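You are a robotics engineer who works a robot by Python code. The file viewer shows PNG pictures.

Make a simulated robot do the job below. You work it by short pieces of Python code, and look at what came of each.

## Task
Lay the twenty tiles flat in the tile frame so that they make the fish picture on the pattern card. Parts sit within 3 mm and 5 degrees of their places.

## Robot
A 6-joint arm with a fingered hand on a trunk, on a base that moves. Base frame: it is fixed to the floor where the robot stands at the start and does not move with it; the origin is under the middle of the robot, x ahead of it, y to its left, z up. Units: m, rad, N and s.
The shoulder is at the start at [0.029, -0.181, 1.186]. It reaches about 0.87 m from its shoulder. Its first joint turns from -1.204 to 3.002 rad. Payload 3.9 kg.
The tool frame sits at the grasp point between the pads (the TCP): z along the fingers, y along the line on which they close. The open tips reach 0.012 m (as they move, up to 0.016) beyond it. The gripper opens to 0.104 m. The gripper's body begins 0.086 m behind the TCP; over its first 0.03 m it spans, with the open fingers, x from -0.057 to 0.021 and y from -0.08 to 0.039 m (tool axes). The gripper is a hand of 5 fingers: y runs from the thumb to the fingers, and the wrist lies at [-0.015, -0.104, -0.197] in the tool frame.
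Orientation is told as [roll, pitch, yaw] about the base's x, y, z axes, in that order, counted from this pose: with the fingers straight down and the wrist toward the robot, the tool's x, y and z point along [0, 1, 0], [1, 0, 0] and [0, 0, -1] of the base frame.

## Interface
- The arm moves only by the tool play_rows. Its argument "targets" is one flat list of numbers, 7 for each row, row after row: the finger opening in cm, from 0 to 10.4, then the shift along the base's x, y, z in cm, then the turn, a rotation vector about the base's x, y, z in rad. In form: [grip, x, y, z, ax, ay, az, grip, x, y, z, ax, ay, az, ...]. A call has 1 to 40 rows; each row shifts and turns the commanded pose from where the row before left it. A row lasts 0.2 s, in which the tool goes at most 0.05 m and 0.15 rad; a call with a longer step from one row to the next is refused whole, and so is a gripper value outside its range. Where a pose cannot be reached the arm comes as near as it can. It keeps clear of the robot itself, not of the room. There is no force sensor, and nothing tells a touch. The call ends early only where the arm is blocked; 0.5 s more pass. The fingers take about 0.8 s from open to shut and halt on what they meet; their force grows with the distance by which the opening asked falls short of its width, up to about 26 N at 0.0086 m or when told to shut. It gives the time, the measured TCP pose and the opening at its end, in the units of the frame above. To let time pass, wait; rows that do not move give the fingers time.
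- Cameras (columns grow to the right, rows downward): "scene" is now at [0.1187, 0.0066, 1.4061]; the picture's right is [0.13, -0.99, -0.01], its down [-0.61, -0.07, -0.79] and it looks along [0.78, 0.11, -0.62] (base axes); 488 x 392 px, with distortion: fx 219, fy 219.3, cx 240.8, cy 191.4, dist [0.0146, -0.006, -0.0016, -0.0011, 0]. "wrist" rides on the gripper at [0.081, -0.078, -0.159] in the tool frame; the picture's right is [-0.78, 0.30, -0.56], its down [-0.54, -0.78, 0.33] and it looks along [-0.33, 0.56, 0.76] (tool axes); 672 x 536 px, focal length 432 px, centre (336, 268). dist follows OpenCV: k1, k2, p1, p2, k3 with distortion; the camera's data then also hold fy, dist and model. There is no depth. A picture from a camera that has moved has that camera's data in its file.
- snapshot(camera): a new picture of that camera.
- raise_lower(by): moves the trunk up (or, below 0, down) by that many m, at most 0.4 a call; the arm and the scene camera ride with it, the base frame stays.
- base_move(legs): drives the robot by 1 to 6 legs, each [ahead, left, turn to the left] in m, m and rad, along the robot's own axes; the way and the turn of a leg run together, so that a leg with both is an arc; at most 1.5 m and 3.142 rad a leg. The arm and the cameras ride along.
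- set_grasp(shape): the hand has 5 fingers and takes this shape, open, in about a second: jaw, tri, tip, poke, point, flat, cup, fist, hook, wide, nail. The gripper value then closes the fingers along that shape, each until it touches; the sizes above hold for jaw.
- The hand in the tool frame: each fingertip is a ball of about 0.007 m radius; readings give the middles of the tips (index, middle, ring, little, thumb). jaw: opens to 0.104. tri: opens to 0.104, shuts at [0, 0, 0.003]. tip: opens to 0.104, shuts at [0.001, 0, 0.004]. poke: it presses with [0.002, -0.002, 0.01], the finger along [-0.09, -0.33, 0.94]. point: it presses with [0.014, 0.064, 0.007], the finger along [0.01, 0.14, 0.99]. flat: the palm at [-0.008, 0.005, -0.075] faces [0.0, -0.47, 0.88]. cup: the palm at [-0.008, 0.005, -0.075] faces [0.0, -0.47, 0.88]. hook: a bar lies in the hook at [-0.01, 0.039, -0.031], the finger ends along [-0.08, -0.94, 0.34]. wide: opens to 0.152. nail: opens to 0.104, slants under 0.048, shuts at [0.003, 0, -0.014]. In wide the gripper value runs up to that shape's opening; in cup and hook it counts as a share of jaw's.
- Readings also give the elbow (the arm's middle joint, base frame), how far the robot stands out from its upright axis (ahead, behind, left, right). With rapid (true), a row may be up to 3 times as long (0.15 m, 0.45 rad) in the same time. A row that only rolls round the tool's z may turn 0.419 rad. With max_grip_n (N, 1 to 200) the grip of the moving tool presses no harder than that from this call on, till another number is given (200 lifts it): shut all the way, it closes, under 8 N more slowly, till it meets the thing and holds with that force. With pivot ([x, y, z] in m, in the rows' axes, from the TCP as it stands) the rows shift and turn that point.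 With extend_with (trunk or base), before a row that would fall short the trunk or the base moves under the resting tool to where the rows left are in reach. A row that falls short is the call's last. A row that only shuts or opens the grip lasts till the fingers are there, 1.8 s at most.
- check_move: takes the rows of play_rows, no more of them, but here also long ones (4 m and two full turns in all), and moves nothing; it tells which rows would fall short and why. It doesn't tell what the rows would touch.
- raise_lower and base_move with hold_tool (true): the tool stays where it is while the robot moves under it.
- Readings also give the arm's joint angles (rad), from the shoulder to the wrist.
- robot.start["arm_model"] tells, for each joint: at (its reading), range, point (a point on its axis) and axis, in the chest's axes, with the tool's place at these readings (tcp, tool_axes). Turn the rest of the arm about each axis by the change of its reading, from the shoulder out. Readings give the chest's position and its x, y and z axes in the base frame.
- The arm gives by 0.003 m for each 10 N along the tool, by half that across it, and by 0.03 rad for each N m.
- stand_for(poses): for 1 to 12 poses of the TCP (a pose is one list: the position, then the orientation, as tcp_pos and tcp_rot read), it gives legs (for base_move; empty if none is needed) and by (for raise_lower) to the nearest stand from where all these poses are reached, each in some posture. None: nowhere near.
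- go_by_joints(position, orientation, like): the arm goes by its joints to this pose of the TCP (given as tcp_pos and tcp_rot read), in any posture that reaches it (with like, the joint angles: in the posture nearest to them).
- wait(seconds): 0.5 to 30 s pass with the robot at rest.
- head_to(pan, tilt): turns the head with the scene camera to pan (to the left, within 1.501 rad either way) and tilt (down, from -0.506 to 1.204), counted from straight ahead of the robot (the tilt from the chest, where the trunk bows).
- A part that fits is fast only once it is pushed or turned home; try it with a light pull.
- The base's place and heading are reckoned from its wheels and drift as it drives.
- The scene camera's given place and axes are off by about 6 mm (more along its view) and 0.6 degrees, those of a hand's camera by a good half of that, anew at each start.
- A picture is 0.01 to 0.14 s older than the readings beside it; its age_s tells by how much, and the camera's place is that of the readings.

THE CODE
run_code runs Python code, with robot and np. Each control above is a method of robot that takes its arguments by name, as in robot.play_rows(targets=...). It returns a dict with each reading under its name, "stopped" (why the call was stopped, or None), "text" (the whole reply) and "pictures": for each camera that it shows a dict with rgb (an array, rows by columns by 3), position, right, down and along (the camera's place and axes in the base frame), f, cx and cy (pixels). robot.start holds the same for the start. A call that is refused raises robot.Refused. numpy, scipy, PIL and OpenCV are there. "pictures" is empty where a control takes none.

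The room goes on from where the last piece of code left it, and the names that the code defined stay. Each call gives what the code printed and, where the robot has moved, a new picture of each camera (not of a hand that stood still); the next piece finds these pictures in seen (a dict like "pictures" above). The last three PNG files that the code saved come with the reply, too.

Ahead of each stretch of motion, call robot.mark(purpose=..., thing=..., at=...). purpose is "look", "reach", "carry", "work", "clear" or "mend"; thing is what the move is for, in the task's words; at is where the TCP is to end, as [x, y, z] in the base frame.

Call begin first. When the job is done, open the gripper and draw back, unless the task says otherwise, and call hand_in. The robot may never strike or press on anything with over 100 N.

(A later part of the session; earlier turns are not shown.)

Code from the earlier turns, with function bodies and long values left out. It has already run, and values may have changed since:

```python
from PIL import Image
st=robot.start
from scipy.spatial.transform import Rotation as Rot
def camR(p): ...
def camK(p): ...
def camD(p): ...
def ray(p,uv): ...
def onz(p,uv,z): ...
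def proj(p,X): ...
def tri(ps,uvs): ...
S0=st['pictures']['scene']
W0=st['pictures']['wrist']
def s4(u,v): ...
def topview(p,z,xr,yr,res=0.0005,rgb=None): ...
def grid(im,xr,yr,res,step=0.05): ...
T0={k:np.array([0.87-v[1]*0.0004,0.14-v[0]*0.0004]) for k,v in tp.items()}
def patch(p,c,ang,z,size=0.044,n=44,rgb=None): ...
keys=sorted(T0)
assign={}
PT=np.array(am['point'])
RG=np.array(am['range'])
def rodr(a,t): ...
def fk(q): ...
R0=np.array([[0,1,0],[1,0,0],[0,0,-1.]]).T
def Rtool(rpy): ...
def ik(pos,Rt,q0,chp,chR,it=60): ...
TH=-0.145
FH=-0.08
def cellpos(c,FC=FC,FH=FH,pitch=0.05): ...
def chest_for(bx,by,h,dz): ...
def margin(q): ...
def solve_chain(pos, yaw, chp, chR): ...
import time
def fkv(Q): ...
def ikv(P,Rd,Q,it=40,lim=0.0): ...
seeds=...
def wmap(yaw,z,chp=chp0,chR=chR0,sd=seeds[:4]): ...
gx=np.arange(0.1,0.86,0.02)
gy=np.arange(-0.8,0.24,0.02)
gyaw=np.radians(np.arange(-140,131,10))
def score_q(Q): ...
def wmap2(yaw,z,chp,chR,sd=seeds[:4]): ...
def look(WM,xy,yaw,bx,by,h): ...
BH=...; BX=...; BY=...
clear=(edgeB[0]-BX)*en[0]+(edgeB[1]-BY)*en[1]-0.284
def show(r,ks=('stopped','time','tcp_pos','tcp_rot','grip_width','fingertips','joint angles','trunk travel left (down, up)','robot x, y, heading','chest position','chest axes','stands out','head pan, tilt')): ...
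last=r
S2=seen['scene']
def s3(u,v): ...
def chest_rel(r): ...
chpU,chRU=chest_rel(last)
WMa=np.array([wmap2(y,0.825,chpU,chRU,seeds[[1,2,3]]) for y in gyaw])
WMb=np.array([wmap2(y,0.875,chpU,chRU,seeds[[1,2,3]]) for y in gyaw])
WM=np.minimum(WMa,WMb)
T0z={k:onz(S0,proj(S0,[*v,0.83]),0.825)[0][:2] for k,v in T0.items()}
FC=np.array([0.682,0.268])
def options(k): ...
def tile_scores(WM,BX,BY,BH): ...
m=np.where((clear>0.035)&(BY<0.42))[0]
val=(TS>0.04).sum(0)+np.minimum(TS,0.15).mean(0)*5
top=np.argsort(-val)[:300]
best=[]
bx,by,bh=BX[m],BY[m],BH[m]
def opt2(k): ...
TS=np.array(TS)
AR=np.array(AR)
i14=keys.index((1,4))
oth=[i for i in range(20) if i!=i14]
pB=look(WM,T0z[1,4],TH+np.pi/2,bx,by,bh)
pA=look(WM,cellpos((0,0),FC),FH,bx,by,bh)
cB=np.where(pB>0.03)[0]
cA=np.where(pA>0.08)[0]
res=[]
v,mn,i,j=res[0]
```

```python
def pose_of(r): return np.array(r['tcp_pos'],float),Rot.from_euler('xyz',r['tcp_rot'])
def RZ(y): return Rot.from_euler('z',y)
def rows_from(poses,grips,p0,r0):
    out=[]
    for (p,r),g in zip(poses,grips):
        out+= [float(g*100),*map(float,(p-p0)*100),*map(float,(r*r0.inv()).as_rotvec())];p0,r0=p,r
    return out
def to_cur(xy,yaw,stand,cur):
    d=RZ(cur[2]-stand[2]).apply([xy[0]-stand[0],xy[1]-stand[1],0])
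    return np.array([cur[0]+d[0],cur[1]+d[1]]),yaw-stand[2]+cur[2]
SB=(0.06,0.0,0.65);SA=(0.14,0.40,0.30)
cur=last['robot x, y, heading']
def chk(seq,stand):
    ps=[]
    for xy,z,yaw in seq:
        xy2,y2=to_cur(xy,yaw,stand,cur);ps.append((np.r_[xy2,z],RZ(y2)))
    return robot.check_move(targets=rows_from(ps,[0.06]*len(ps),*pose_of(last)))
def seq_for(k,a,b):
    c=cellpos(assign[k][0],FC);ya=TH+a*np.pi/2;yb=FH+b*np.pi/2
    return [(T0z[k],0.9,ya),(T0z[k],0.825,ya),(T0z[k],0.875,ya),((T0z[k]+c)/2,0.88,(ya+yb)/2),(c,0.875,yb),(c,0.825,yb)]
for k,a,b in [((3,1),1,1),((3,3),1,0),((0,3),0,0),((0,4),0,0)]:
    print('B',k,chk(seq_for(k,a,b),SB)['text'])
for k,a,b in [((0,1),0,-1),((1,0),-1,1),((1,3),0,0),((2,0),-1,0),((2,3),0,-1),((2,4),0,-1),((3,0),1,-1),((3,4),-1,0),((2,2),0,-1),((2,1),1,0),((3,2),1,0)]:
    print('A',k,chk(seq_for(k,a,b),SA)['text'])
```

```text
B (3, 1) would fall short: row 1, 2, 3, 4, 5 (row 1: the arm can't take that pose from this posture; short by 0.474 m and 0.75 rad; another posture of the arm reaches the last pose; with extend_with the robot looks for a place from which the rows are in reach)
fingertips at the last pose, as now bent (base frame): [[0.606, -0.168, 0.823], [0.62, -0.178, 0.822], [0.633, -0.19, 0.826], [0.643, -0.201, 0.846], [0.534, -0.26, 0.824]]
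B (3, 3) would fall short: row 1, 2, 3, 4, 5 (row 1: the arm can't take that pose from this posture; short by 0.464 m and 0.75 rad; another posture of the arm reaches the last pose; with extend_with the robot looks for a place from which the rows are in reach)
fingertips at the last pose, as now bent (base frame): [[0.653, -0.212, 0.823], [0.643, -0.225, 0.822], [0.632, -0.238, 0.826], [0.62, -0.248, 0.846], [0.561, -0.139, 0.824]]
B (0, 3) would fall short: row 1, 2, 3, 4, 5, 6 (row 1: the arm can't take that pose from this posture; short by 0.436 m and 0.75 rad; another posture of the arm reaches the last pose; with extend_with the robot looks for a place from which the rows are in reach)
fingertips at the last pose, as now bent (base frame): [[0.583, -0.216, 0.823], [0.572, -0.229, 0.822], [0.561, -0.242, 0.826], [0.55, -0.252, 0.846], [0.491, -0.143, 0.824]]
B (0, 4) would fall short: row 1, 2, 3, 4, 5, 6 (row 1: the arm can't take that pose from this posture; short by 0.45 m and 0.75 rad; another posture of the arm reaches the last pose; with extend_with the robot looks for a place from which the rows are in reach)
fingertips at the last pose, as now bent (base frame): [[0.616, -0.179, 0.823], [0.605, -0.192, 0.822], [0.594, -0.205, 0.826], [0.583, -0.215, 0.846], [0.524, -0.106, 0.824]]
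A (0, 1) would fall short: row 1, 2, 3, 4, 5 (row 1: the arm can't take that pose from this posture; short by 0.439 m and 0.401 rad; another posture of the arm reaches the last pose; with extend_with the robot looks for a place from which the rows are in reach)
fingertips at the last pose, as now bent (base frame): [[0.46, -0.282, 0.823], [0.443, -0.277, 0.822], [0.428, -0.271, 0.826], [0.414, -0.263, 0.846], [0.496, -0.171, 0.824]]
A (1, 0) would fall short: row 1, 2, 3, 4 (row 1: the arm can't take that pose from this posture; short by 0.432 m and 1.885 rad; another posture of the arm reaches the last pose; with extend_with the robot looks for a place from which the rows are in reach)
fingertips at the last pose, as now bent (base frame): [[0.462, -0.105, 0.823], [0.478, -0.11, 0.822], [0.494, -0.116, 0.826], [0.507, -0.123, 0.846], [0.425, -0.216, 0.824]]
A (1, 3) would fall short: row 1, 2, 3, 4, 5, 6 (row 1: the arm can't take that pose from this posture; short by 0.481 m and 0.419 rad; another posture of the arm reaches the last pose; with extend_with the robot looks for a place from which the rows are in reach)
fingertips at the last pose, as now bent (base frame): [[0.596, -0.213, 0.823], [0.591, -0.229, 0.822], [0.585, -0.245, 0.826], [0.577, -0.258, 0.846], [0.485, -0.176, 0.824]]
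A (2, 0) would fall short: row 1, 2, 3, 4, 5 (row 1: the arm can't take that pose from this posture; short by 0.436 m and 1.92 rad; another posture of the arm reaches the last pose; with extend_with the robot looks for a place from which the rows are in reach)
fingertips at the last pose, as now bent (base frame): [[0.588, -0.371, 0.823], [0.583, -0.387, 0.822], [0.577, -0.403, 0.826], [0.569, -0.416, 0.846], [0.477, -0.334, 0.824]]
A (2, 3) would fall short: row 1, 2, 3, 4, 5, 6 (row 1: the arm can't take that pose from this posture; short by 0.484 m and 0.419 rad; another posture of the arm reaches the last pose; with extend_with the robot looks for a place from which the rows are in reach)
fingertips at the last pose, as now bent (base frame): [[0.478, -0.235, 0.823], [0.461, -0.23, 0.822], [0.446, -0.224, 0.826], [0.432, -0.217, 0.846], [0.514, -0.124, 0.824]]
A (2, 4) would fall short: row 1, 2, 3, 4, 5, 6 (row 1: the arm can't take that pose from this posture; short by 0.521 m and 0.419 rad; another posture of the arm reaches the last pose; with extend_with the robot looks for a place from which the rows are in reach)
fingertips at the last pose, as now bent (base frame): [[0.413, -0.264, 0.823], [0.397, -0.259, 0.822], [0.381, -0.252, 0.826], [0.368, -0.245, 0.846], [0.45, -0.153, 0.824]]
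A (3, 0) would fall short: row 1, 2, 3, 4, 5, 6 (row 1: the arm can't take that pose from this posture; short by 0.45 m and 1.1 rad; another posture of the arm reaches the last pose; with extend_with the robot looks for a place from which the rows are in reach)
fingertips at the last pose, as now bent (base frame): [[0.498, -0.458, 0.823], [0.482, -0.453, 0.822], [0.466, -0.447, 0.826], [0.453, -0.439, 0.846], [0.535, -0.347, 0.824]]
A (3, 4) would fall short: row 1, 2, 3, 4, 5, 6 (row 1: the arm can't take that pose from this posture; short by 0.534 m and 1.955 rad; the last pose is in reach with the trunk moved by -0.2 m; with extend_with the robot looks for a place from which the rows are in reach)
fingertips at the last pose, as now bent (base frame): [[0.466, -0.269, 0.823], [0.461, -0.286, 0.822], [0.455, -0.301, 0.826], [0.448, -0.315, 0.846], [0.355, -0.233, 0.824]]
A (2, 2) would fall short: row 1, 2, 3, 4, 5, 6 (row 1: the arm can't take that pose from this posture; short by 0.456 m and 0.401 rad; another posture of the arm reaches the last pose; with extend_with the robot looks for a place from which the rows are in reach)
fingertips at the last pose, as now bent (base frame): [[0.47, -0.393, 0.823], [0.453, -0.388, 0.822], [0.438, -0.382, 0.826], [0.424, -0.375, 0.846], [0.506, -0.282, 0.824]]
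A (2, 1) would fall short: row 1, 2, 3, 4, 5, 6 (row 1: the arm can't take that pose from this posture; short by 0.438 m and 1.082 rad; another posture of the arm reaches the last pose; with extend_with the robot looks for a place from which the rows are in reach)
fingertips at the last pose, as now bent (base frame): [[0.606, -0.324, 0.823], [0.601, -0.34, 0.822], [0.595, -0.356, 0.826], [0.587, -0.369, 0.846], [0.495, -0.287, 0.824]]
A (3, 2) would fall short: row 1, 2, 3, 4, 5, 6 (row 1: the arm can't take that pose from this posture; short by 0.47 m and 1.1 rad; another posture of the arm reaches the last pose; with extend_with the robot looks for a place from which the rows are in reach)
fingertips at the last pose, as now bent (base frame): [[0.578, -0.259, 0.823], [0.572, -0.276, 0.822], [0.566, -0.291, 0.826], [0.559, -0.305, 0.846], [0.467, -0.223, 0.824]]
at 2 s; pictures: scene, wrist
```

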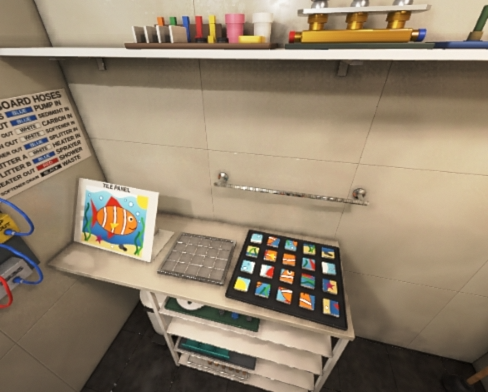

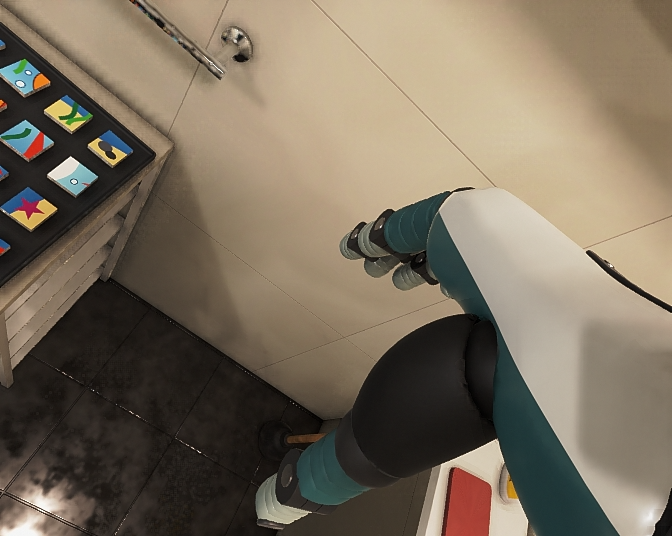

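```python
def chest_at(stand):
    Rz=RZ(stand[2]).as_matrix();return np.array([stand[0],stand[1],0])+Rz@chpU,Rz@chRU
rng=np.random.default_rng(0)
def allsol(pos,Rt,chp,chR,n=200):
    Q=rng.uniform(RG[:,0],RG[:,1],(n,7));P=np.tile(chR.T@(np.array(pos)-chp),(n,1));Rd=np.tile(chR.T@Rt,(n,1,1))
    Q,E=ikv(P,Rd,Q,it=60);out=[]
    for q in Q[E<2e-4]:
        if all(np.abs(q-o).max()>0.05 for o in out): out.append(q)
    return out
def detJ(q):
    t,R,axs,pts=fk(q);return np.linalg.det(np.r_[np.cross(axs,t-pts).T,axs.T])
print('now',last['joint angles'],detJ(np.array(last['joint angles'])))
chp,chR=chest_at(SB)
for z in (1.05,1.0,0.95,0.9,0.825):
    for q in allsol([*T0z[3,1],z],Rtool([0,0,TH+np.pi/2]),chp,chR): print(z,q.round(2),round(detJ(q),4))
def track(seq,q,stand,n=12):
    chp,chR=chest_at(stand);out=[]
    for (a,za,ya),(b,zb,yb) in zip(seq[:-1],seq[1:]):
        for s in np.linspace(0,1,n)[1:]:
            q,e=ik([*(a+(b-a)*s),za+(zb-za)*s],Rtool([0,0,ya+(yb-ya)*s]),q,chp,chR,it=15);out.append((e,margin(q),detJ(q),*q))
    return np.array(out)
for stand,L in [(SB,[((3,1),1,1),((3,3),1,0),((0,3),0,0),((0,4),0,0)]),(SA,[((0,1),0,-1),((1,0),-1,1),((1,3),0,0),((2,0),-1,0),((2,3),0,-1),((2,4),0,-1),((3,0),1,-1),((3,4),-1,0),((2,2),0,-1),((2,1),1,0),((3,2),1,0),((1,1),0,1),((1,2),0,1)])]:
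    for k,a,b in L:
        sq=seq_for(k,a,b);chp,chR=chest_at(stand)
        for q in allsol([*sq[0][0],0.88],Rtool([0,0,sq[0][2]]),chp,chR,60):
            if q[5]>0: continue
            o=track(sq[1:],q,stand);print(k,a,b,'e%.4f m%.2f det %.4f..%.4f'%(o[:,0].max(),o[:,1].min(),o[:,2].min(),o[:,2].max()),q.round(2),o[-1,3:].round(2))
```

```text
now [0.344, 1.927, 0.0, 1.784, 1.852, -1.204, 0.215] 0.008077787118855621
1.05 [-0.59  1.85  0.    1.87 -0.84  0.41  2.18] -0.0057
1.05 [ 0.02  1.15  0.    1.82 -1.62  1.14  2.52] 0.0107
1.05 [-0.08  1.2   0.    2.23  1.33 -1.1  -0.18] -0.0046
1.05 [-0.47  1.85  0.    2.24  1.5  -0.4  -0.04] 0.002
1.0 [-0.09  0.98  0.    2.17  1.2  -1.19 -0.29] -0.0085
1.0 [-0.74  1.95  0.    2.16  1.11 -0.13  0.28] 0.0021
1.0 [-0.76  2.25  0.    2.14  2.24  0.06 -0.6 ] -0.0027
1.0 [-0.82  2.36  0.    1.85 -2.54 -0.25 -2.02] 0.0058
1.0 [-0.03  1.04  0.    1.76 -1.7   1.12  2.44] 0.0143
1.0 [-0.82  1.93  0.    1.9  -0.38  0.19  1.7 ] -0.0041
0.95 [-0.1   0.81  0.    2.08  1.09 -1.22 -0.42] -0.0128
0.95 [-0.06  0.92  0.    1.68 -1.78  1.1   2.34] 0.0184
0.95 [-0.98  2.33  0.    2.08  2.05  0.26 -0.42] -0.0052
0.95 [-1.03  2.4   0.    1.71 -2.16 -0.35 -2.4 ] 0.0094
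0.9 [-0.06  0.81  0.    1.57 -1.83  1.07  2.22] 0.0226
0.9 [-0.1   0.67  0.    1.97  1.02 -1.22 -0.56] -0.0173
0.825 [-0.08  0.52  0.    1.76  0.95 -1.16 -0.76] -0.0243
0.825 [-0.05  0.65  0.    1.37 -1.88  1.02  2.01] 0.0283
(3, 1) 1 1 e0.0000 m0.54 det -0.0365..-0.0197 [-0.1   0.63  0.    1.92  0.99 -1.21 -0.61] [ 0.59  0.14  0.    0.98  0.65 -1.2  -1.02]
(0, 3) 0 0 e0.0000 m0.14 det -0.0378..-0.0224 [ 0.16  0.69  0.    1.3   0.26 -1.01  0.75] [ 0.33 -0.23  0.    1.16 -0.74 -1.08  0.96]
(0, 4) 0 0 e0.0000 m0.10 det -0.0385..-0.0170 [-0.03  0.88  0.    1.32  0.45 -0.87  0.79] [ 0.46 -0.27  0.    0.94 -0.82 -1.05  1.08]
(0, 1) 0 -1 e0.0000 m0.16 det -0.0434..-0.0105 [ 0.44  0.69  0.    0.93  0.58 -0.86  0.06] [ 0.52 -0.2   0.    0.87 -0.74 -1.72  2.08]
(1, 0) -1 1 e0.0000 m0.36 det -0.0383..-0.0246 [ 0.56  0.33  0.    0.92 -0.35 -1.66  1.8 ] [ 0.23  0.09  0.    1.55  0.68 -1.52 -1.15]
(1, 3) 0 0 e0.0000 m0.23 det -0.0350..-0.0059 [ 0.07  1.03  0.    0.96  1.17 -0.69 -0.15] [ 0.29 -0.15  0.    1.28 -0.44 -0.99  0.5 ]
(2, 0) -1 0 e0.0000 m0.16 det -0.0375..-0.0313 [ 0.25  0.35  0.    1.39 -0.29 -1.86  1.83] [ 0.29  0.21  0.    1.28 -0.03 -0.97  0.39]
(2, 3) 0 -1 e0.0000 m0.11 det -0.0431..-0.0018 [-0.81  1.39  0.    1.36  0.97 -0.13  0.74] [ 0.62 -0.27  0.    0.67 -0.75 -1.69  2.19]
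(2, 4) 0 -1 e0.2212 m0.00 det -0.0056..0.0187 [-0.43  1.28  0.    1.    1.87 -0.44 -0.42] [-1.15  2.57  0.    1.92  1.34 -0.45  3.  ]
(3, 0) 1 -1 e0.0000 m0.37 det -0.0411..-0.0071 [-0.32  1.19  0.    1.66  1.81 -1.03 -1.32] [ 0.76  0.11  0.    0.46 -0.54 -1.45  1.99]
(3, 4) -1 0 e0.2154 m0.00 det -0.0161..0.0190 [-0.72  1.32  0.    1.45  0.74 -1.14  2.24] [-1.15  2.57  0.    1.96 -0.03 -0.95  3.  ]
(3, 4) -1 0 e0.2099 m0.00 det -0.0255..0.0084 [-1.07  1.6   0.    1.48  0.93 -0.89  2.49] [-0.1  -0.03  0.    1.78 -0.28 -1.07  0.42]
(2, 2) 0 -1 e0.0000 m0.23 det -0.0423..-0.0029 [-0.78  1.33  0.    1.53  0.45 -0.28  1.21] [ 0.56  0.01  0.    0.83 -0.59 -1.64  1.98]
(2, 2) 0 -1 e0.4564 m0.00 det 0.0010..0.0204 [-1.13  1.83  0.    1.23 -2.08 -0.09 -1.98] [-1.15  2.57  0.    1.41  2.4  -0.65 -3.  ]
(2, 1) 1 0 e0.0000 m0.50 det -0.0344..-0.0137 [ 0.23  0.96  0.    1.03  1.58 -1.5  -1.63] [ 0.34  0.1   0.    1.23 -0.16 -0.97  0.42]
(3, 2) 1 0 e0.0000 m0.35 det -0.0337..-0.0061 [-0.28  1.26  0.    1.14  2.09 -1.27 -1.82] [ 0.23 -0.05  0.    1.38 -0.31 -1.02  0.45]
(1, 1) 0 1 e0.0000 m0.43 det -0.0339..-0.0170 [-0.03  0.85  0.    1.42  0.6  -0.84  0.43] [ 0.3   0.35  0.    1.38  0.95 -1.48 -1.25]
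(1, 2) 0 1 e0.0000 m0.44 det -0.0334..-0.0132 [-0.05  0.98  0.    1.25  0.86 -0.71  0.25] [ 0.51  0.33  0.    1.07  0.92 -1.47 -1.38]
at 2 s; pictures: none, as the robot has not moved
```

```python
def detv(Q):
    t,R,axs,pts=fkv(Q);return np.linalg.det(np.concatenate([np.cross(axs,t[:,None]-pts),axs],2))
def wmap3(yaw,z,chp,chR):
    X,Y=np.meshgrid(gx,gy,indexing='ij');P=(np.c_[X.ravel(),Y.ravel(),np.full(X.size,z)]-chp)@chR
    Rd=np.tile(chR.T@Rtool([0,0,yaw]),(len(P),1,1));sc=np.full(len(P),-0.3)
    W=P+Rd[0]@np.array([-0.015,-0.104,-0.197]);near=np.linalg.norm(W-PT[1],axis=1)<0.72
    for s in ([0.3,0.3,0,1.3,0.6*yaw,-1.2,0.4-yaw],[0.0,0.9,0,1.4,0.8+0.6*yaw,-1.0,0.2-yaw]):
        m=(sc<0)&near
        Q,E=ikv(P[m],Rd[m],np.tile(s,(m.sum(),1)),it=22)
        d=detv(Q)
        v=np.where((E<1e-3)&(Q[:,5]<0)&(d<0)&(Q[:,1]<1.5),np.minimum(score_q(Q),(-d-0.003)*25),-np.minimum(0.3,E*4+0.03))
        sc[m]=np.maximum(sc[m],v)
    return sc.reshape(X.shape)
WM=np.minimum(np.array([wmap3(y,0.825,chpU,chRU) for y in gyaw]),np.array([wmap3(y,0.87,chpU,chRU) for y in gyaw]))
def scores(WM,bx,by,bh):
    TS=[];AR=[]
    for k in keys:
        c,q=assign[k];o=opt2(k)
        if not o:
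            v=np.minimum(look(WM,T0z[k],TH,bx,by,bh),np.maximum(look(WM,cellpos(c,FC),FH,bx,by,bh),look(WM,cellpos(c,FC),FH+np.pi/2,bx,by,bh)))[None];o=[(9,9)]
        else: v=np.array([np.minimum(look(WM,T0z[k],TH+a*np.pi/2,bx,by,bh),look(WM,cellpos(c,FC),FH+b*np.pi/2,bx,by,bh)) for a,b in o])
        TS.append(v.max(0));AR.append(np.array(o)[v.argmax(0)])
    return np.array(TS),np.array(AR)
BX,BY,BH=[a.ravel() for a in np.meshgrid(np.arange(0,0.22,0.01),np.arange(-0.2,0.45,0.02),np.arange(-0.3,1.2,0.05),indexing='ij')]
clear=(0.4412-BX)*0.9955+(-0.298-BY)*(-0.095)-0.284
m=clear>0.03;bx,by,bh,cl=BX[m],BY[m],BH[m],clear[m]
TS,AR=scores(WM,bx,by,bh)
for n,k in enumerate(keys):
    i=TS[n].argmax();print(k,assign[k],'best',TS[n,i].round(2),np.round([bx[i],by[i],bh[i]],2),AR[n,i],(TS[n]>0.08).sum())
val=(TS>0.06).sum(0)+np.minimum(TS,0.15).mean(0)*5
for i in np.argsort(-val)[:8]: print(np.round([bx[i],by[i],bh[i],cl[i]],2),(TS[:,i]>0.06).sum(),[keys[n] for n in range(20) if TS[n,i]<=0.06])
```

```text
(0, 0) ((0, 1), 2) best 0.49 [0.18 0.3  0.45] [9 9] 2736
(0, 1) ((2, 1), 3) best 0.17 [0.11 0.34 0.4 ] [ 0 -1] 276
(0, 2) ((1, 4), 2) best 0.53 [0.14 0.08 0.55] [9 9] 3662
(0, 3) ((3, 4), 0) best 0.36 [ 0.01 -0.1   0.95] [0 0] 1925
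(0, 4) ((3, 3), 0) best 0.26 [ 0.01 -0.04  0.8 ] [0 0] 586
(1, 0) ((3, 0), 2) best 0.32 [0.09 0.4  0.7 ] [-1  1] 1319
(1, 1) ((2, 2), 1) best 0.51 [0.1  0.22 0.45] [0 1] 5004
(1, 2) ((1, 2), 1) best 0.42 [0.14 0.26 0.3 ] [0 1] 2583
(1, 3) ((1, 0), 0) best 0.28 [0.15 0.18 0.5 ] [1 1] 474
(1, 4) ((0, 0), 3) best 0.15 [0.16 0.14 0.6 ] [1 0] 8
(2, 0) ((0, 3), 1) best 0.47 [ 0.15 -0.    0.9 ] [0 1] 3925
(2, 1) ((0, 2), 3) best 0.42 [0.11 0.3  0.4 ] [1 0] 1718
(2, 2) ((1, 3), 3) best 0.38 [0.07 0.22 0.45] [1 0] 1902
(2, 3) ((2, 0), 3) best 0.2 [0.06 0.18 0.6 ] [1 0] 177
(2, 4) ((3, 1), 3) best 0.17 [0.03 0.08 0.7 ] [1 0] 74
(3, 0) ((0, 4), 2) best 0.28 [0.18 0.44 0.2 ] [ 1 -1] 311
(3, 1) ((2, 4), 0) best 0.5 [0.07 0.44 0.05] [0 0] 7475
(3, 2) ((1, 1), 3) best 0.32 [0.07 0.34 0.35] [1 0] 795
(3, 3) ((2, 3), 3) best 0.33 [0.02 0.22 0.4 ] [1 0] 1041
(3, 4) ((3, 2), 1) best 0.38 [0.02 0.32 0.4 ] [-1  0] 2034
[0.16 0.36 0.25 0.06] 15 [(0, 3), (0, 4), (1, 4), (2, 3), (2, 4)]
[0.15 0.34 0.3  0.07] 14 [(0, 3), (0, 4), (1, 4), (2, 3), (2, 4), (3, 4)]
[0.14 0.34 0.3  0.08] 14 [(0, 3), (0, 4), (1, 4), (2, 3), (2, 4), (3, 0)]
[0.13 0.28 0.35 0.08] 14 [(0, 1), (0, 4), (1, 4), (2, 3), (2, 4), (3, 0)]
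[0.14 0.32 0.3  0.07] 14 [(0, 3), (0, 4), (1, 4), (2, 3), (2, 4), (3, 0)]
[0.16 0.34 0.3  0.06] 14 [(0, 3), (0, 4), (1, 4), (2, 3), (2, 4), (3, 4)]
[0.15 0.36 0.25 0.07] 14 [(0, 2), (0, 3), (0, 4), (1, 4), (2, 3), (2, 4)]
[0.14 0.32 0.35 0.07] 14 [(0, 3), (0, 4), (1, 4), (2, 3), (2, 4), (3, 4)]
at 2 s; pictures: none, as the robot has not moved
```

```python
PK={(k,a):look(WM,T0z[k],TH+a*np.pi/2,bx,by,bh) for k in keys for a in (-1,0,1)}
PL={(k,b):look(WM,cellpos(assign[k][0],FC),FH+b*np.pi/2,bx,by,bh) for k in keys for b in (-1,0,1)}
def plan_eval(ids):
    s=TS[:,ids].max(1).copy();car={}
    for t in range(len(ids)-1):
        best=None
        for n in np.argsort(s)[:3]:
            k=keys[n]
            if k in car: continue
            for a,b in opt2(k):
                v=min(PK[k,a][ids[t]],PL[k,b][ids[t+1]])
                g=min(v,0.15)-min(s[n],0.15)
                if g>0 and (best is None or g>best[0]): best=(g,n,v,a,b)
        if best: s[best[1]]=best[2];car[keys[best[1]]]=(t,best[3],best[4])
    dist=sum(np.hypot(bx[i]-bx[j],by[i]-by[j])+0.3*abs(bh[i]-bh[j]) for i,j in zip(ids[:-1],ids[1:]))
    return min(s.min(),0.2)+0.5*np.minimum(s,0.25).mean()-0.02*dist,s,car
good=np.where((TS>0.05).sum(0)>=4)[0];print(len(good))
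XYZ=np.c_[bx,by,bh*0.3]
from scipy.spatial import cKDTree
kd=cKDTree(XYZ)
def search(n,tries,iters):
    out=[]
    for _ in range(tries):
        ids=sorted(rng.choice(good,n),key=lambda i:by[i]);v=plan_eval(ids)[0]
        for it in range(iters):
            j=rng.integers(n);sc=rng.choice([0.015,0.04,0.12])
            c=list(ids);c[j]=kd.query(XYZ[ids[j]]+rng.normal(0,sc,3))[1]
            w=plan_eval(c)[0]
            if w>v-0.004*rng.exponential()*(1-it/iters): ids,v=c,w
        out.append((v,ids))
    return sorted(out,key=lambda x:-x[0])
t0=time.time()
for n in (2,3):
    o=search(n,12,3000)
    for v,ids in o[:4]:
        _,s,car=plan_eval(ids);print(n,round(v,3),round(s.min(),2),[np.round([bx[i],by[i],bh[i],cl[i]],2).tolist() for i in ids],car)
    globals()['best%d'%n]=o[0][1]
print(time.time()-t0)
for ids in (best2,best3):
    for n,k in enumerate(keys): print(k,assign[k],[(tuple(AR[n,i].tolist()),float(TS[n,i].round(2))) for i in ids])
```

```text
5103
2 0.102 0.03 [[0.06, -0.02, 0.6, 0.12], [0.15, 0.4, 0.25, 0.07]] {(1, 4): (0, 1, 0)}
2 0.1 0.03 [[0.06, 0.02, 0.55, 0.13], [0.15, 0.4, 0.25, 0.07]] {(1, 4): (0, 1, 0)}
2 0.077 0.0 [[0.06, 0.02, 0.7, 0.13], [0.13, 0.36, 0.3, 0.09]] {(1, 4): (0, 1, 0)}
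2 0.077 0.0 [[0.06, -0.0, 0.75, 0.12], [0.13, 0.36, 0.3, 0.09]] {(1, 4): (0, 1, 0)}
3 0.206 0.12 [[0.04, 0.08, 0.65, 0.15], [0.11, 0.1, 0.7, 0.08], [0.14, 0.36, 0.35, 0.08]] {(2, 3): (0, 1, 0), (1, 4): (1, 1, 0)}
3 0.205 0.12 [[0.15, 0.14, 0.6, 0.05], [0.04, 0.08, 0.65, 0.15], [0.14, 0.36, 0.35, 0.08]] {(2, 3): (1, 1, 0)}
3 0.19 0.11 [[0.07, 0.14, 0.65, 0.13], [0.13, 0.34, 0.3, 0.09], [0.16, 0.16, 0.6, 0.04]] {(3, 0): (1, 1, -1)}
3 0.187 0.1 [[0.05, 0.12, 0.7, 0.15], [0.13, 0.34, 0.3, 0.09], [0.16, 0.14, 0.6, 0.04]] {}
6.787084341049194
(0, 0) ((0, 1), 2) [((9, 9), -0.3), ((9, 9), 0.32)]
(0, 1) ((2, 1), 3) [((0, -1), -0.3), ((0, -1), 0.13)]
(0, 2) ((1, 4), 2) [((9, 9), 0.17), ((9, 9), -0.15)]
(0, 3) ((3, 4), 0) [((0, 0), 0.08), ((0, 0), -0.3)]
(0, 4) ((3, 3), 0) [((0, 0), 0.04), ((0, 0), -0.3)]
(1, 0) ((3, 0), 2) [((-1, 1), -0.29), ((-1, 1), 0.25)]
(1, 1) ((2, 2), 1) [((0, 1), -0.17), ((0, 1), 0.4)]
(1, 2) ((1, 2), 1) [((0, 1), -0.29), ((0, 1), 0.3)]
(1, 3) ((1, 0), 0) [((0, 0), -0.3), ((0, 0), 0.06)]
(1, 4) ((0, 0), 3) [((1, 0), -0.3), ((1, 0), -0.3)]
(2, 0) ((0, 3), 1) [((-1, 0), -0.29), ((-1, 0), 0.19)]
(2, 1) ((0, 2), 3) [((1, 0), -0.3), ((1, 0), 0.22)]
(2, 2) ((1, 3), 3) [((1, 0), -0.27), ((0, -1), 0.08)]
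(2, 3) ((2, 0), 3) [((0, -1), -0.3), ((0, -1), 0.03)]
(2, 4) ((3, 1), 3) [((0, -1), -0.3), ((0, -1), 0.05)]
(3, 0) ((0, 4), 2) [((-1, 1), -0.27), ((1, -1), 0.15)]
(3, 1) ((2, 4), 0) [((1, 1), 0.32), ((1, 1), 0.29)]
(3, 2) ((1, 1), 3) [((0, -1), -0.3), ((1, 0), 0.28)]
(3, 3) ((2, 3), 3) [((1, 0), 0.08), ((0, -1), -0.22)]
(3, 4) ((3, 2), 1) [((0, 1), 0.08), ((-1, 0), 0.21)]
(0, 0) ((0, 1), 2) [((9, 9), -0.28), ((9, 9), 0.12), ((9, 9), 0.37)]
(0, 1) ((2, 1), 3) [((0, -1), -0.3), ((0, -1), -0.27), ((0, -1), 0.14)]
(0, 2) ((1, 4), 2) [((9, 9), 0.35), ((9, 9), 0.33), ((9, 9), 0.05)]
(0, 3) ((3, 4), 0) [((0, 0), 0.3), ((0, 0), 0.13), ((0, 0), -0.27)]
(0, 4) ((3, 3), 0) [((0, 0), 0.19), ((0, 0), -0.01), ((0, 0), -0.3)]
(1, 0) ((3, 0), 2) [((-1, 1), -0.21), ((-1, 1), 0.09), ((-1, 1), 0.3)]
(1, 1) ((2, 2), 1) [((0, 1), 0.18), ((0, 1), 0.41), ((0, 1), 0.34)]
(1, 2) ((1, 2), 1) [((-1, 0), 0.05), ((0, 1), 0.17), ((-1, 0), 0.27)]
(1, 3) ((1, 0), 0) [((1, 1), -0.3), ((1, 1), -0.03), ((0, 0), 0.14)]
(1, 4) ((0, 0), 3) [((1, 0), -0.3), ((1, 0), -0.23), ((1, 0), -0.3)]
(2, 0) ((0, 3), 1) [((-1, 0), -0.01), ((0, 1), 0.3), ((0, 1), 0.18)]
(2, 1) ((0, 2), 3) [((1, 0), -0.23), ((1, 0), 0.09), ((1, 0), 0.38)]
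(2, 2) ((1, 3), 3) [((1, 0), 0.29), ((0, -1), -0.16), ((1, 0), -0.02)]
(2, 3) ((2, 0), 3) [((0, -1), -0.3), ((1, 0), -0.3), ((0, -1), -0.08)]
(2, 4) ((3, 1), 3) [((1, 0), 0.13), ((1, 0), -0.3), ((0, -1), -0.08)]
(3, 0) ((0, 4), 2) [((-1, 1), -0.21), ((1, -1), -0.16), ((1, -1), 0.17)]
(3, 1) ((2, 4), 0) [((0, 0), 0.4), ((0, 0), 0.26), ((1, 1), 0.11)]
(3, 2) ((1, 1), 3) [((1, 0), -0.26), ((1, 0), -0.24), ((1, 0), 0.15)]
(3, 3) ((2, 3), 3) [((1, 0), -0.25), ((0, -1), -0.24), ((1, 0), 0.12)]
(3, 4) ((3, 2), 1) [((-1, 0), 0.13), ((-1, 0), -0.3), ((-1, 0), -0.1)]
at 2 s; pictures: none, as the robot has not moved
```

```python
SB=(0.04,0.08,0.65)
cur=last['robot x, y, heading']
xy2,y2=to_cur(T0z[3,1],TH+np.pi/2,SB,cur);print(xy2,y2)
chp=np.array(last['chest position']);chR=np.array(last['chest axes']).T
sol=[q for q in allsol([*xy2,0.96],Rtool([0,0,y2]),chp,chR) if q[5]<0 and detJ(q)<0];print(sol,[detJ(q) for q in sol])
qa=np.array(last['joint angles']);qb=sol[0]
for s in np.linspace(0,1,7):
    t,R,_,pts=fk(qa+(qb-qa)*s);print((chp+chR@t).round(3),'elbow',(chp+chR@pts[2]).round(2),'wrist',(chp+chR@pts[4]).round(2),(chR@R)[:,2].round(2))
for a in (0,1):
    print(a,look(WM,T0z[3,1],TH+a*np.pi/2,*[np.array([v]) for v in SB]),look(WM,cellpos((2,4),FC),FH+a*np.pi/2,*[np.array([v]) for v in SB]))
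```

```text
[ 0.3594 -0.3803] 0.7827963267948965
[] []
Traceback (most recent call last):
  File "code20", line 7, in <module>
    qa=np.array(last['joint angles']);qb=sol[0]
                                         ~~~^^^
IndexError: list index out of range
at 2 s; pictures: none, as the robot has not moved
```

```python
CAMT=np.array([0.081,-0.078,-0.159])
Rt0=Rot.from_euler('xyz',st['tcp_rot']).as_matrix()@R0
CAMP=Rt0.T@(W0['position']-np.array(st['tcp_pos']));CAMR=camR(W0)@Rt0;print(CAMP,CAMR)
def vcam(pos,yaw):
    Rt=Rtool([0,0,yaw]);M=CAMR@Rt.T
    return dict(position=np.array(pos)+Rt@CAMP,right=M[0],down=M[1],along=M[2],f=431.5,cx=336.,cy=268.)
def best_sol(pos,yaw,stand):
    chp,chR=chest_at(stand)
    s=[q for q in allsol(pos,Rtool([0,0,yaw]),chp,chR,80) if q[5]<0 and detJ(q)<0 and q[1]<1.6]
    return s[0] if s else None
for k,a in [((3,1),0),((3,1),1),((3,0),1),((2,2),1),((2,1),1),((2,4),1),((3,4),-1),((0,3),0)]:
    for z in (0.825,0.88,0.93):
        q=best_sol([*T0z[k],z],TH+a*np.pi/2,SB)
        c=vcam([*T0z[k],z],TH+a*np.pi/2)
        print(k,a,z,None if q is None else (q.round(2),round(detJ(q),4)),proj(c,[[*cellpos(cc,FC),0.815] for cc in [(0,0),(0,4),(3,0),(3,4)]]).round(0).tolist())
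```

```text
[ 0.0825 -0.0797 -0.1584] [[-0.775   0.2957 -0.5585]
 [-0.5346 -0.778   0.3301]
 [-0.3369  0.5544  0.761 ]]
(3, 1) 0 0.825 (array([-0.22,  0.28,  0.  ,  1.8 , -0.24, -1.16,  0.96]), np.float64(-0.0235)) [[-423.0, -565.0], [128.0, -108.0], [-1475.0, -756.0], [-92.0, 46.0]]
(3, 1) 0 0.88 (array([-0.22,  0.34,  0.  ,  1.98, -0.18, -1.34,  0.94]), np.float64(-0.0191)) [[-327.0, -345.0], [111.0, -20.0], [-928.0, -313.0], [-68.0, 137.0]]
(3, 1) 0 0.93 (array([-0.2 ,  0.41,  0.  ,  2.11, -0.11, -1.5 ,  0.94]), np.float64(-0.0147)) [[-271.0, -214.0], [100.0, 39.0], [-692.0, -121.0], [-53.0, 190.0]]
(3, 1) 1 0.825 (array([-0.2 ,  0.79,  0.  ,  1.7 ,  1.24, -1.  , -0.85]), np.float64(-0.019)) [[546.0, 96.0], [550.0, 238.0], [451.0, -2.0], [423.0, 131.0]]
(3, 1) 1 0.88 (array([-0.28,  0.98,  0.  ,  1.86,  1.33, -0.93, -0.69]), np.float64(-0.0124)) [[503.0, 125.0], [495.0, 260.0], [412.0, 40.0], [375.0, 170.0]]
(3, 1) 1 0.93 (array([-0.39,  1.25,  0.  ,  1.98,  1.46, -0.76, -0.56]), np.float64(-0.0051)) [[470.0, 148.0], [455.0, 277.0], [382.0, 72.0], [340.0, 198.0]]
(3, 0) 1 0.825 (array([ 0.01,  0.53,  0.  ,  1.65,  0.99, -1.18, -0.82]), np.float64(-0.0264)) [[545.0, 140.0], [548.0, 315.0], [438.0, 37.0], [400.0, 208.0]]
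(3, 0) 1 0.88 (array([-0.01,  0.63,  0.  ,  1.81,  1.03, -1.23, -0.67]), np.float64(-0.0218)) [[498.0, 168.0], [487.0, 331.0], [396.0, 79.0], [348.0, 241.0]]
(3, 0) 1 0.93 (array([-0.01,  0.74,  0.  ,  1.93,  1.1 , -1.26, -0.55]), np.float64(-0.0174)) [[462.0, 190.0], [443.0, 343.0], [364.0, 111.0], [312.0, 265.0]]
(2, 2) 1 0.825 (array([-0.04,  0.91,  0.  ,  1.32,  1.55, -1.07, -1.21]), np.float64(-0.0197)) [[505.0, 11.0], [497.0, 122.0], [408.0, -95.0], [367.0, 2.0]]
(2, 2) 1 0.88 (array([-0.16,  1.09,  0.  ,  1.49,  1.68, -1.  , -1.08]), np.float64(-0.0143)) [[467.0, 46.0], [450.0, 155.0], [374.0, -46.0], [328.0, 53.0]]
(2, 2) 1 0.93 (array([-0.3 ,  1.33,  0.  ,  1.6 ,  1.89, -0.86, -1.03]), np.float64(-0.0076)) [[437.0, 73.0], [414.0, 180.0], [348.0, -9.0], [299.0, 91.0]]
(2, 1) 1 0.825 (array([ 0.11,  0.73,  0.  ,  1.34,  1.29, -1.15, -1.07]), np.float64(-0.0247)) [[500.0, 45.0], [489.0, 181.0], [391.0, -68.0], [337.0, 54.0]]
(2, 1) 1 0.88 (array([ 0.05,  0.85,  0.  ,  1.52,  1.35, -1.16, -0.92]), np.float64(-0.0211)) [[458.0, 80.0], [437.0, 211.0], [355.0, -17.0], [296.0, 105.0]]
(2, 1) 1 0.93 (array([ 0.01,  0.98,  0.  ,  1.64,  1.44, -1.15, -0.81]), np.float64(-0.0167)) [[427.0, 107.0], [399.0, 234.0], [328.0, 21.0], [267.0, 142.0]]
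(2, 4) 1 0.825 (array([-0.19,  1.11,  0.  ,  0.98,  2.  , -1.12, -1.67]), np.float64(-0.014)) [[515.0, -41.0], [510.0, 39.0], [435.0, -134.0], [410.0, -68.0]]
(2, 4) 1 0.88 (array([-0.48,  1.37,  0.  ,  1.15,  2.36, -0.98, -1.68]), np.float64(-0.0094)) [[481.0, -7.0], [470.0, 73.0], [404.0, -90.0], [374.0, -20.0]]
(2, 4) 1 0.93 None [[454.0, 20.0], [439.0, 99.0], [380.0, -56.0], [346.0, 17.0]]
(3, 4) -1 0.825 (array([-0.33,  0.73,  0.  ,  1.68,  0.3 , -1.82,  2.43]), np.float64(-0.0192)) [[1010.0, -684.0], [1544.0, -1014.0], [915.0, -1267.0], [1961.0, -3676.0]]
(3, 4) -1 0.88 (array([-0.47,  0.98,  0.  ,  1.89,  0.57, -1.86,  2.63]), np.float64(-0.0094)) [[1270.0, -984.0], [2757.0, -2183.0], [1279.0, -1966.0], [-23280.0, 50026.0]]
(3, 4) -1 0.93 None [[1664.0, -1437.0], [9911.0, -9079.0], [2016.0, -3383.0], [-1798.0, 4322.0]]
(0, 3) 0 0.825 (array([ 0.26,  0.72,  0.  ,  0.88,  0.41, -0.71,  0.51]), np.float64(-0.0153)) [[6246.0, 2723.0], [-2854.0, -732.0], [2229.0, 533.0], [4094.0, -32.0]]
(0, 3) 0 0.88 (array([ 0.15,  0.83,  0.  ,  1.13,  0.46, -0.86,  0.62]), np.float64(-0.0177)) [[-25365.0, -8790.0], [-1400.0, -131.0], [3523.0, 579.0], [-53099.0, 6803.0]]
(0, 3) 0 0.93 (array([ 0.09,  0.94,  0.  ,  1.29,  0.54, -0.96,  0.7 ]), np.float64(-0.0162)) [[-4502.0, -1191.0], [-952.0, 54.0], [7514.0, 719.0], [-3841.0, 916.0]]
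at 2 s; pictures: none, as the robot has not moved
```

```python
SB=(0.04,0.07,0.65)
rp=np.array([0.53,0.03]);ry=TH+np.radians(60);rz=0.96
qb=best_sol([*rp,rz],ry,SB);print(qb,detJ(qb))
xy2,y2=to_cur(rp,ry,SB,cur);print(xy2,y2)
c=vcam([*rp,rz],ry)
print(proj(c,[[*cellpos(cc,FC),0.815] for cc in [(0,0),(0,4),(3,0),(3,4)]]).round(0).tolist(),proj(c,[[*T0z[cc],0.825] for cc in [(0,0),(0,4),(3,0),(3,1),(3,4)]]).round(0).tolist())
for s in np.linspace(0,1,7):
    t,R,_,pts=fk(qa+(qb-qa)*s);print((chp+chR@t).round(3),'elbow',(chp+chR@pts[2]).round(2),'wrist',(chp+chR@pts[4]).round(2),(chR@R)[:,2].round(2))
```

```text
[-0.3697  0.9451  0.      2.2497  0.6642 -1.0134  0.3259] -0.00582626317746072
[ 0.3681 -0.3271] 0.2591975511965976
[[354.0, 65.0], [390.0, 216.0], [236.0, 22.0], [264.0, 202.0]] [[467.0, 322.0], [548.0, 681.0], [260.0, 321.0], [268.0, 429.0], [301.0, 894.0]]
[ 0.403 -0.507  1.357] elbow [-0.   -0.49  1.46] wrist [ 0.3  -0.52  1.55] [-0. -0. -1.]
[ 0.426 -0.496  1.268] elbow [ 0.03 -0.51  1.41] wrist [ 0.33 -0.51  1.47] [-0.06 -0.04 -1.  ]
[ 0.435 -0.474  1.183] elbow [ 0.04 -0.51  1.35] wrist [ 0.35 -0.49  1.39] [-0.09 -0.06 -0.99]
[ 0.431 -0.442  1.106] elbow [ 0.04 -0.51  1.29] wrist [ 0.35 -0.46  1.31] [-0.1  -0.07 -0.99]
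[ 0.417 -0.405  1.042] elbow [ 0.03 -0.5   1.24] wrist [ 0.34 -0.43  1.25] [-0.08 -0.06 -1.  ]
[ 0.395 -0.365  0.993] elbow [ 0.   -0.48  1.19] wrist [ 0.31 -0.4   1.2 ] [-0.05 -0.03 -1.  ]
[ 0.368 -0.327  0.96 ] elbow [-0.03 -0.45  1.15] wrist [ 0.27 -0.37  1.16] [ 0. -0. -1.]
at 2 s; pictures: none, as the robot has not moved
```

```python
def leg_to(stand,cur):
    th=stand[2]-cur[2];d=RZ(-cur[2]).apply([stand[0]-cur[0],stand[1]-cur[1],0])[:2]
    if abs(th)<1e-3: return [float(d[0]),float(d[1]),float(th)]
    A=np.array([[np.sin(th),-(1-np.cos(th))],[1-np.cos(th),np.sin(th)]])/th
    v=np.linalg.solve(A,d);return [float(v[0]),float(v[1]),float(th)]
robot.mark(purpose='reach',thing='first tile',at=[float(rp[0]),float(rp[1]),rz])
r=robot.set_grasp(shape='tri');show(r,('stopped','grip_width','fingertips'))
r=robot.go_by_joints(position=[float(xy2[0]),float(xy2[1]),rz],orientation=[0,0,float(y2)],like=[float(v) for v in qb]);show(r);last=r
```

```text
stopped : None
grip_width : 0.102
fingertips : [[0.0079, 0.0579, 0.0029], [-0.0096, 0.0583, 0.0044], [-0.0256, -0.0075, -0.0518], [-0.0374, -0.009, -0.0562], [-0.0005, -0.0594, 0.0028]]
stopped : None
time : 6.7
tcp_pos : [0.3673, -0.3274, 0.9615]
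tcp_rot : [0.0, 0.001, 0.263]
grip_width : 0.102
fingertips : [[0.0079, 0.0579, 0.0029], [-0.0096, 0.0583, 0.0044], [-0.0252, -0.0072, -0.0564], [-0.0356, -0.0091, -0.0614], [0.0003, -0.0599, 0.0021]]
joint angles : [-0.351, 0.909, 0.0, 2.248, 0.658, -1.044, 0.298]
trunk travel left (down, up) : [-0.443, 0.015]
robot x, y, heading : [-0.0001, -0.0013, 0.007]
chest position : [-0.0293, -0.0048, 1.3415]
chest axes : [[1.0, 0.0, -0.0005], [0.0, 1.0, 0.0034], [0.0005, -0.0034, 1.0]]
stands out : [0.447, 0.284, 0.284, 0.527]
head pan, tilt : [0.134, 0.592]
at 7 s; pictures: scene, wrist
```

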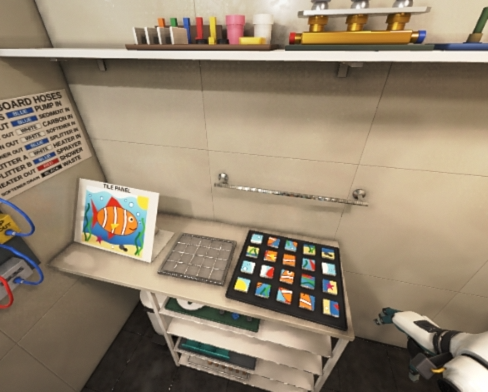

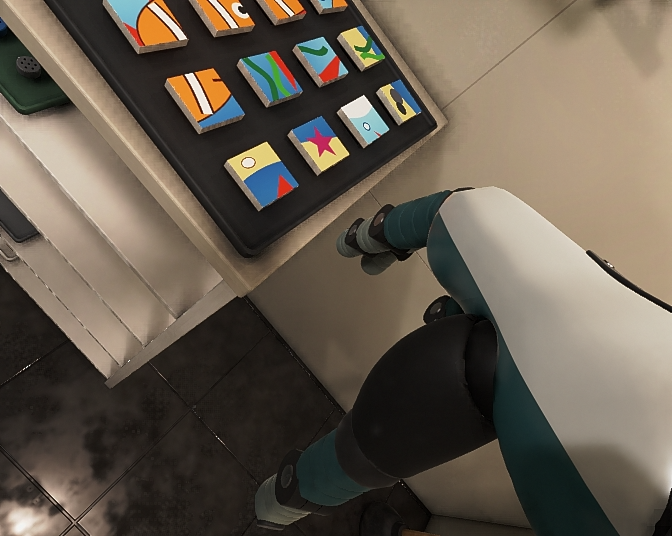

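```python
W3=seen['wrist'];r3=last
Image.fromarray(W3['rgb'][0:300,130:470]).resize((340*4,300*4),Image.LANCZOS).save('w3.png')
```

```text
at 7 s; pictures: w3.png
```

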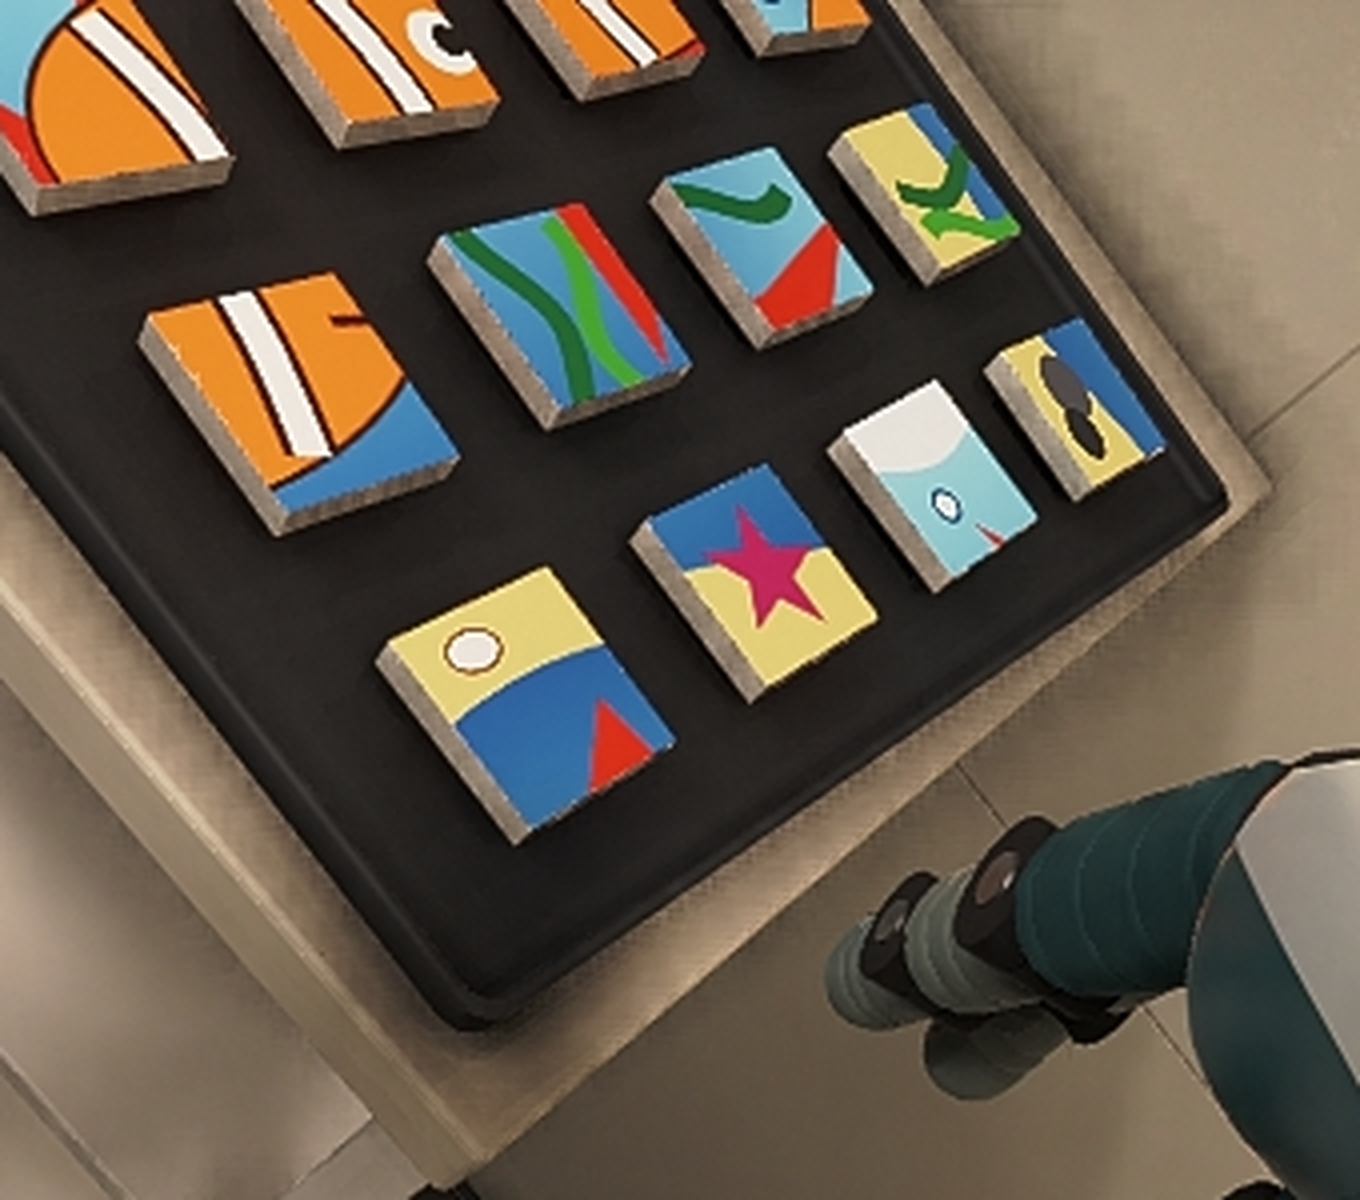

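```python
f3=lambda u,v:(130+(u+.5)/4-.5,(v+.5)/4-.5);f0=lambda u,v:((u+.5)/4-.5,(v+.5)/4-.5)
for nm,a,b in [('bubble',(946,505),(337,490)),('w FL',(936,379),(320,375)),('w NL',(843,433),(208,452)),('w NR',(948,578),(346,554)),('w FR',(1038,516),(452,481)),('star FL',(768,463),(116,501)),('star NR',(764,690),(128,701)),('star FR',(877,616),(259,612))]:
    print(nm,tri([W3,W0],[f3(*a),f0(*b)]))
for z in (0.82,0.825,0.83):
    P=onz(W3,[f3(*a) for a in [(333,272),(151,314),(286,510),(461,455)]],z);print(z,np.linalg.norm(P-np.roll(P,1,0),axis=1),P.mean(0))
    X=P[2];print([(h,((proj(W3,X-[0,0,h])[0]-[130,0])*4+1.5).round(0)) for h in (0.008,0.01,0.012)],(278,537))
```

```text
bubble (array([ 0.6801, -0.2634,  0.8259]), [np.float64(0.00110533501357883), np.float64(0.0011053350135787575)])
w FL (array([ 0.7135, -0.2361,  0.8266]), [np.float64(0.0006011948124639301), np.float64(0.0006011948124638852)])
w NL (array([ 0.6655, -0.2316,  0.8259]), [np.float64(0.0007290465907410827), np.float64(0.0007290465907411396)])
w NR (array([ 0.6629, -0.2778,  0.8237]), [np.float64(0.001497777666423684), np.float64(0.0014977776664237311)])
w FR (array([ 0.7087, -0.284 ,  0.8263]), [np.float64(0.000293126587222925), np.float64(0.0002931265872227313)])
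star FL (array([ 0.6329, -0.2259,  0.8267]), [np.float64(0.0008151504614307341), np.float64(0.0008151504614306783)])
star NR (array([ 0.5799, -0.2659,  0.8244]), [np.float64(0.0018270441594976327), np.float64(0.0018270441594976311)])
star FR (array([ 0.6278, -0.2723,  0.8251]), [np.float64(0.000996919469157962), np.float64(0.0009969194691578274)])
0.82 [0.049  0.0482 0.0481 0.049 ] [ 0.5412 -0.1545  0.82  ]
[(0.008, array([274., 532.])), (0.01, array([271., 537.])), (0.012, array([268., 543.]))] (278, 537)
0.825 [0.0481 0.0474 0.0473 0.0482] [ 0.5367 -0.1564  0.825 ]
[(0.008, array([274., 532.])), (0.01, array([271., 538.])), (0.012, array([268., 543.]))] (278, 537)
0.83 [0.0473 0.0466 0.0465 0.0474] [ 0.5321 -0.1584  0.83  ]
[(0.008, array([274., 533.])), (0.01, array([271., 538.])), (0.012, array([268., 544.]))] (278, 537)
at 7 s; pictures: none, as the robot has not moved
```

```python
leg=leg_to(SB,last['robot x, y, heading']);print(leg)
r=robot.base_move(legs=[leg]);show(r);last=r
robot.mark(purpose='look',thing='tile frame and tray',at=r['tcp_pos'])
r=robot.head_to(pan=-0.62,tilt=0.9);last=r
```

```text
[0.062021752222659696, 0.055501388722593005, 0.643]
stopped : None
time : 9.1
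tcp_pos : [0.5309, 0.0272, 0.9603]
tcp_rot : [0.001, -0.001, 0.902]
grip_width : 0.102
fingertips : [[0.0079, 0.0579, 0.0029], [-0.0096, 0.0583, 0.0044], [-0.0252, -0.0072, -0.0564], [-0.0356, -0.0091, -0.0614], [0.0003, -0.0599, 0.0021]]
joint angles : [-0.354, 0.915, 0.0, 2.246, 0.658, -1.038, 0.3]
trunk travel left (down, up) : [-0.444, 0.013]
robot x, y, heading : [0.0426, 0.0715, 0.642]
chest position : [0.0181, 0.0477, 1.3407]
chest axes : [[0.8019, 0.5975, 0.0001], [-0.5975, 0.8019, 0.0036], [0.0021, -0.0029, 1.0]]
stands out : [0.446, 0.314, 0.289, 0.528]
head pan, tilt : [0.134, 0.592]
at 11 s; pictures: scene, wrist
```

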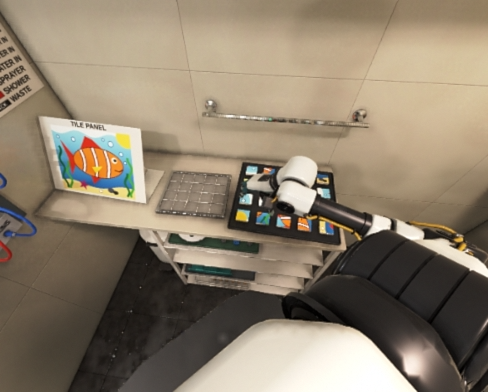

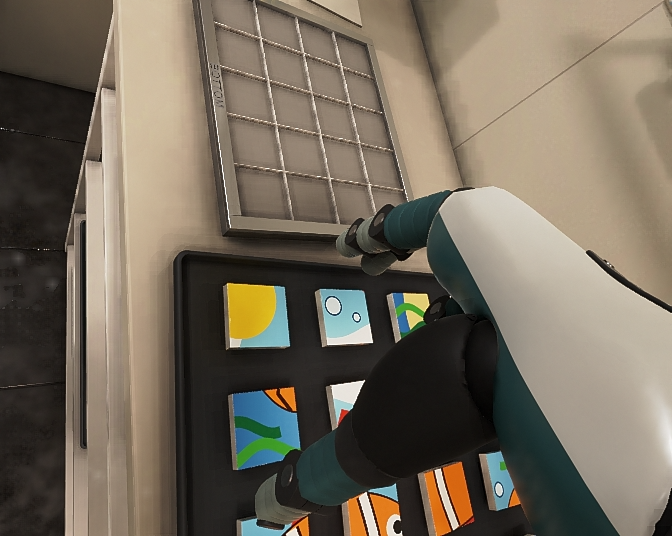

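```python
W4=seen['wrist'];r4=last;S4=seen['scene']
Image.fromarray(W4['rgb'][0:260,170:440]).resize((270*5,260*5),Image.LANCZOS).save('w4.png')
xr=(0.48,0.85);yr=(-0.1,0.46)
Image.fromarray(grid(topview(W4,0.818,xr,yr,0.0004),xr,yr,0.0004)).save('top.png')
Image.fromarray(S4['rgb'][90:270,140:440]).resize((1200,720),Image.LANCZOS).save('s4.png')
```

```text
at 11 s; pictures: w4.png, top.png, s4.png
```

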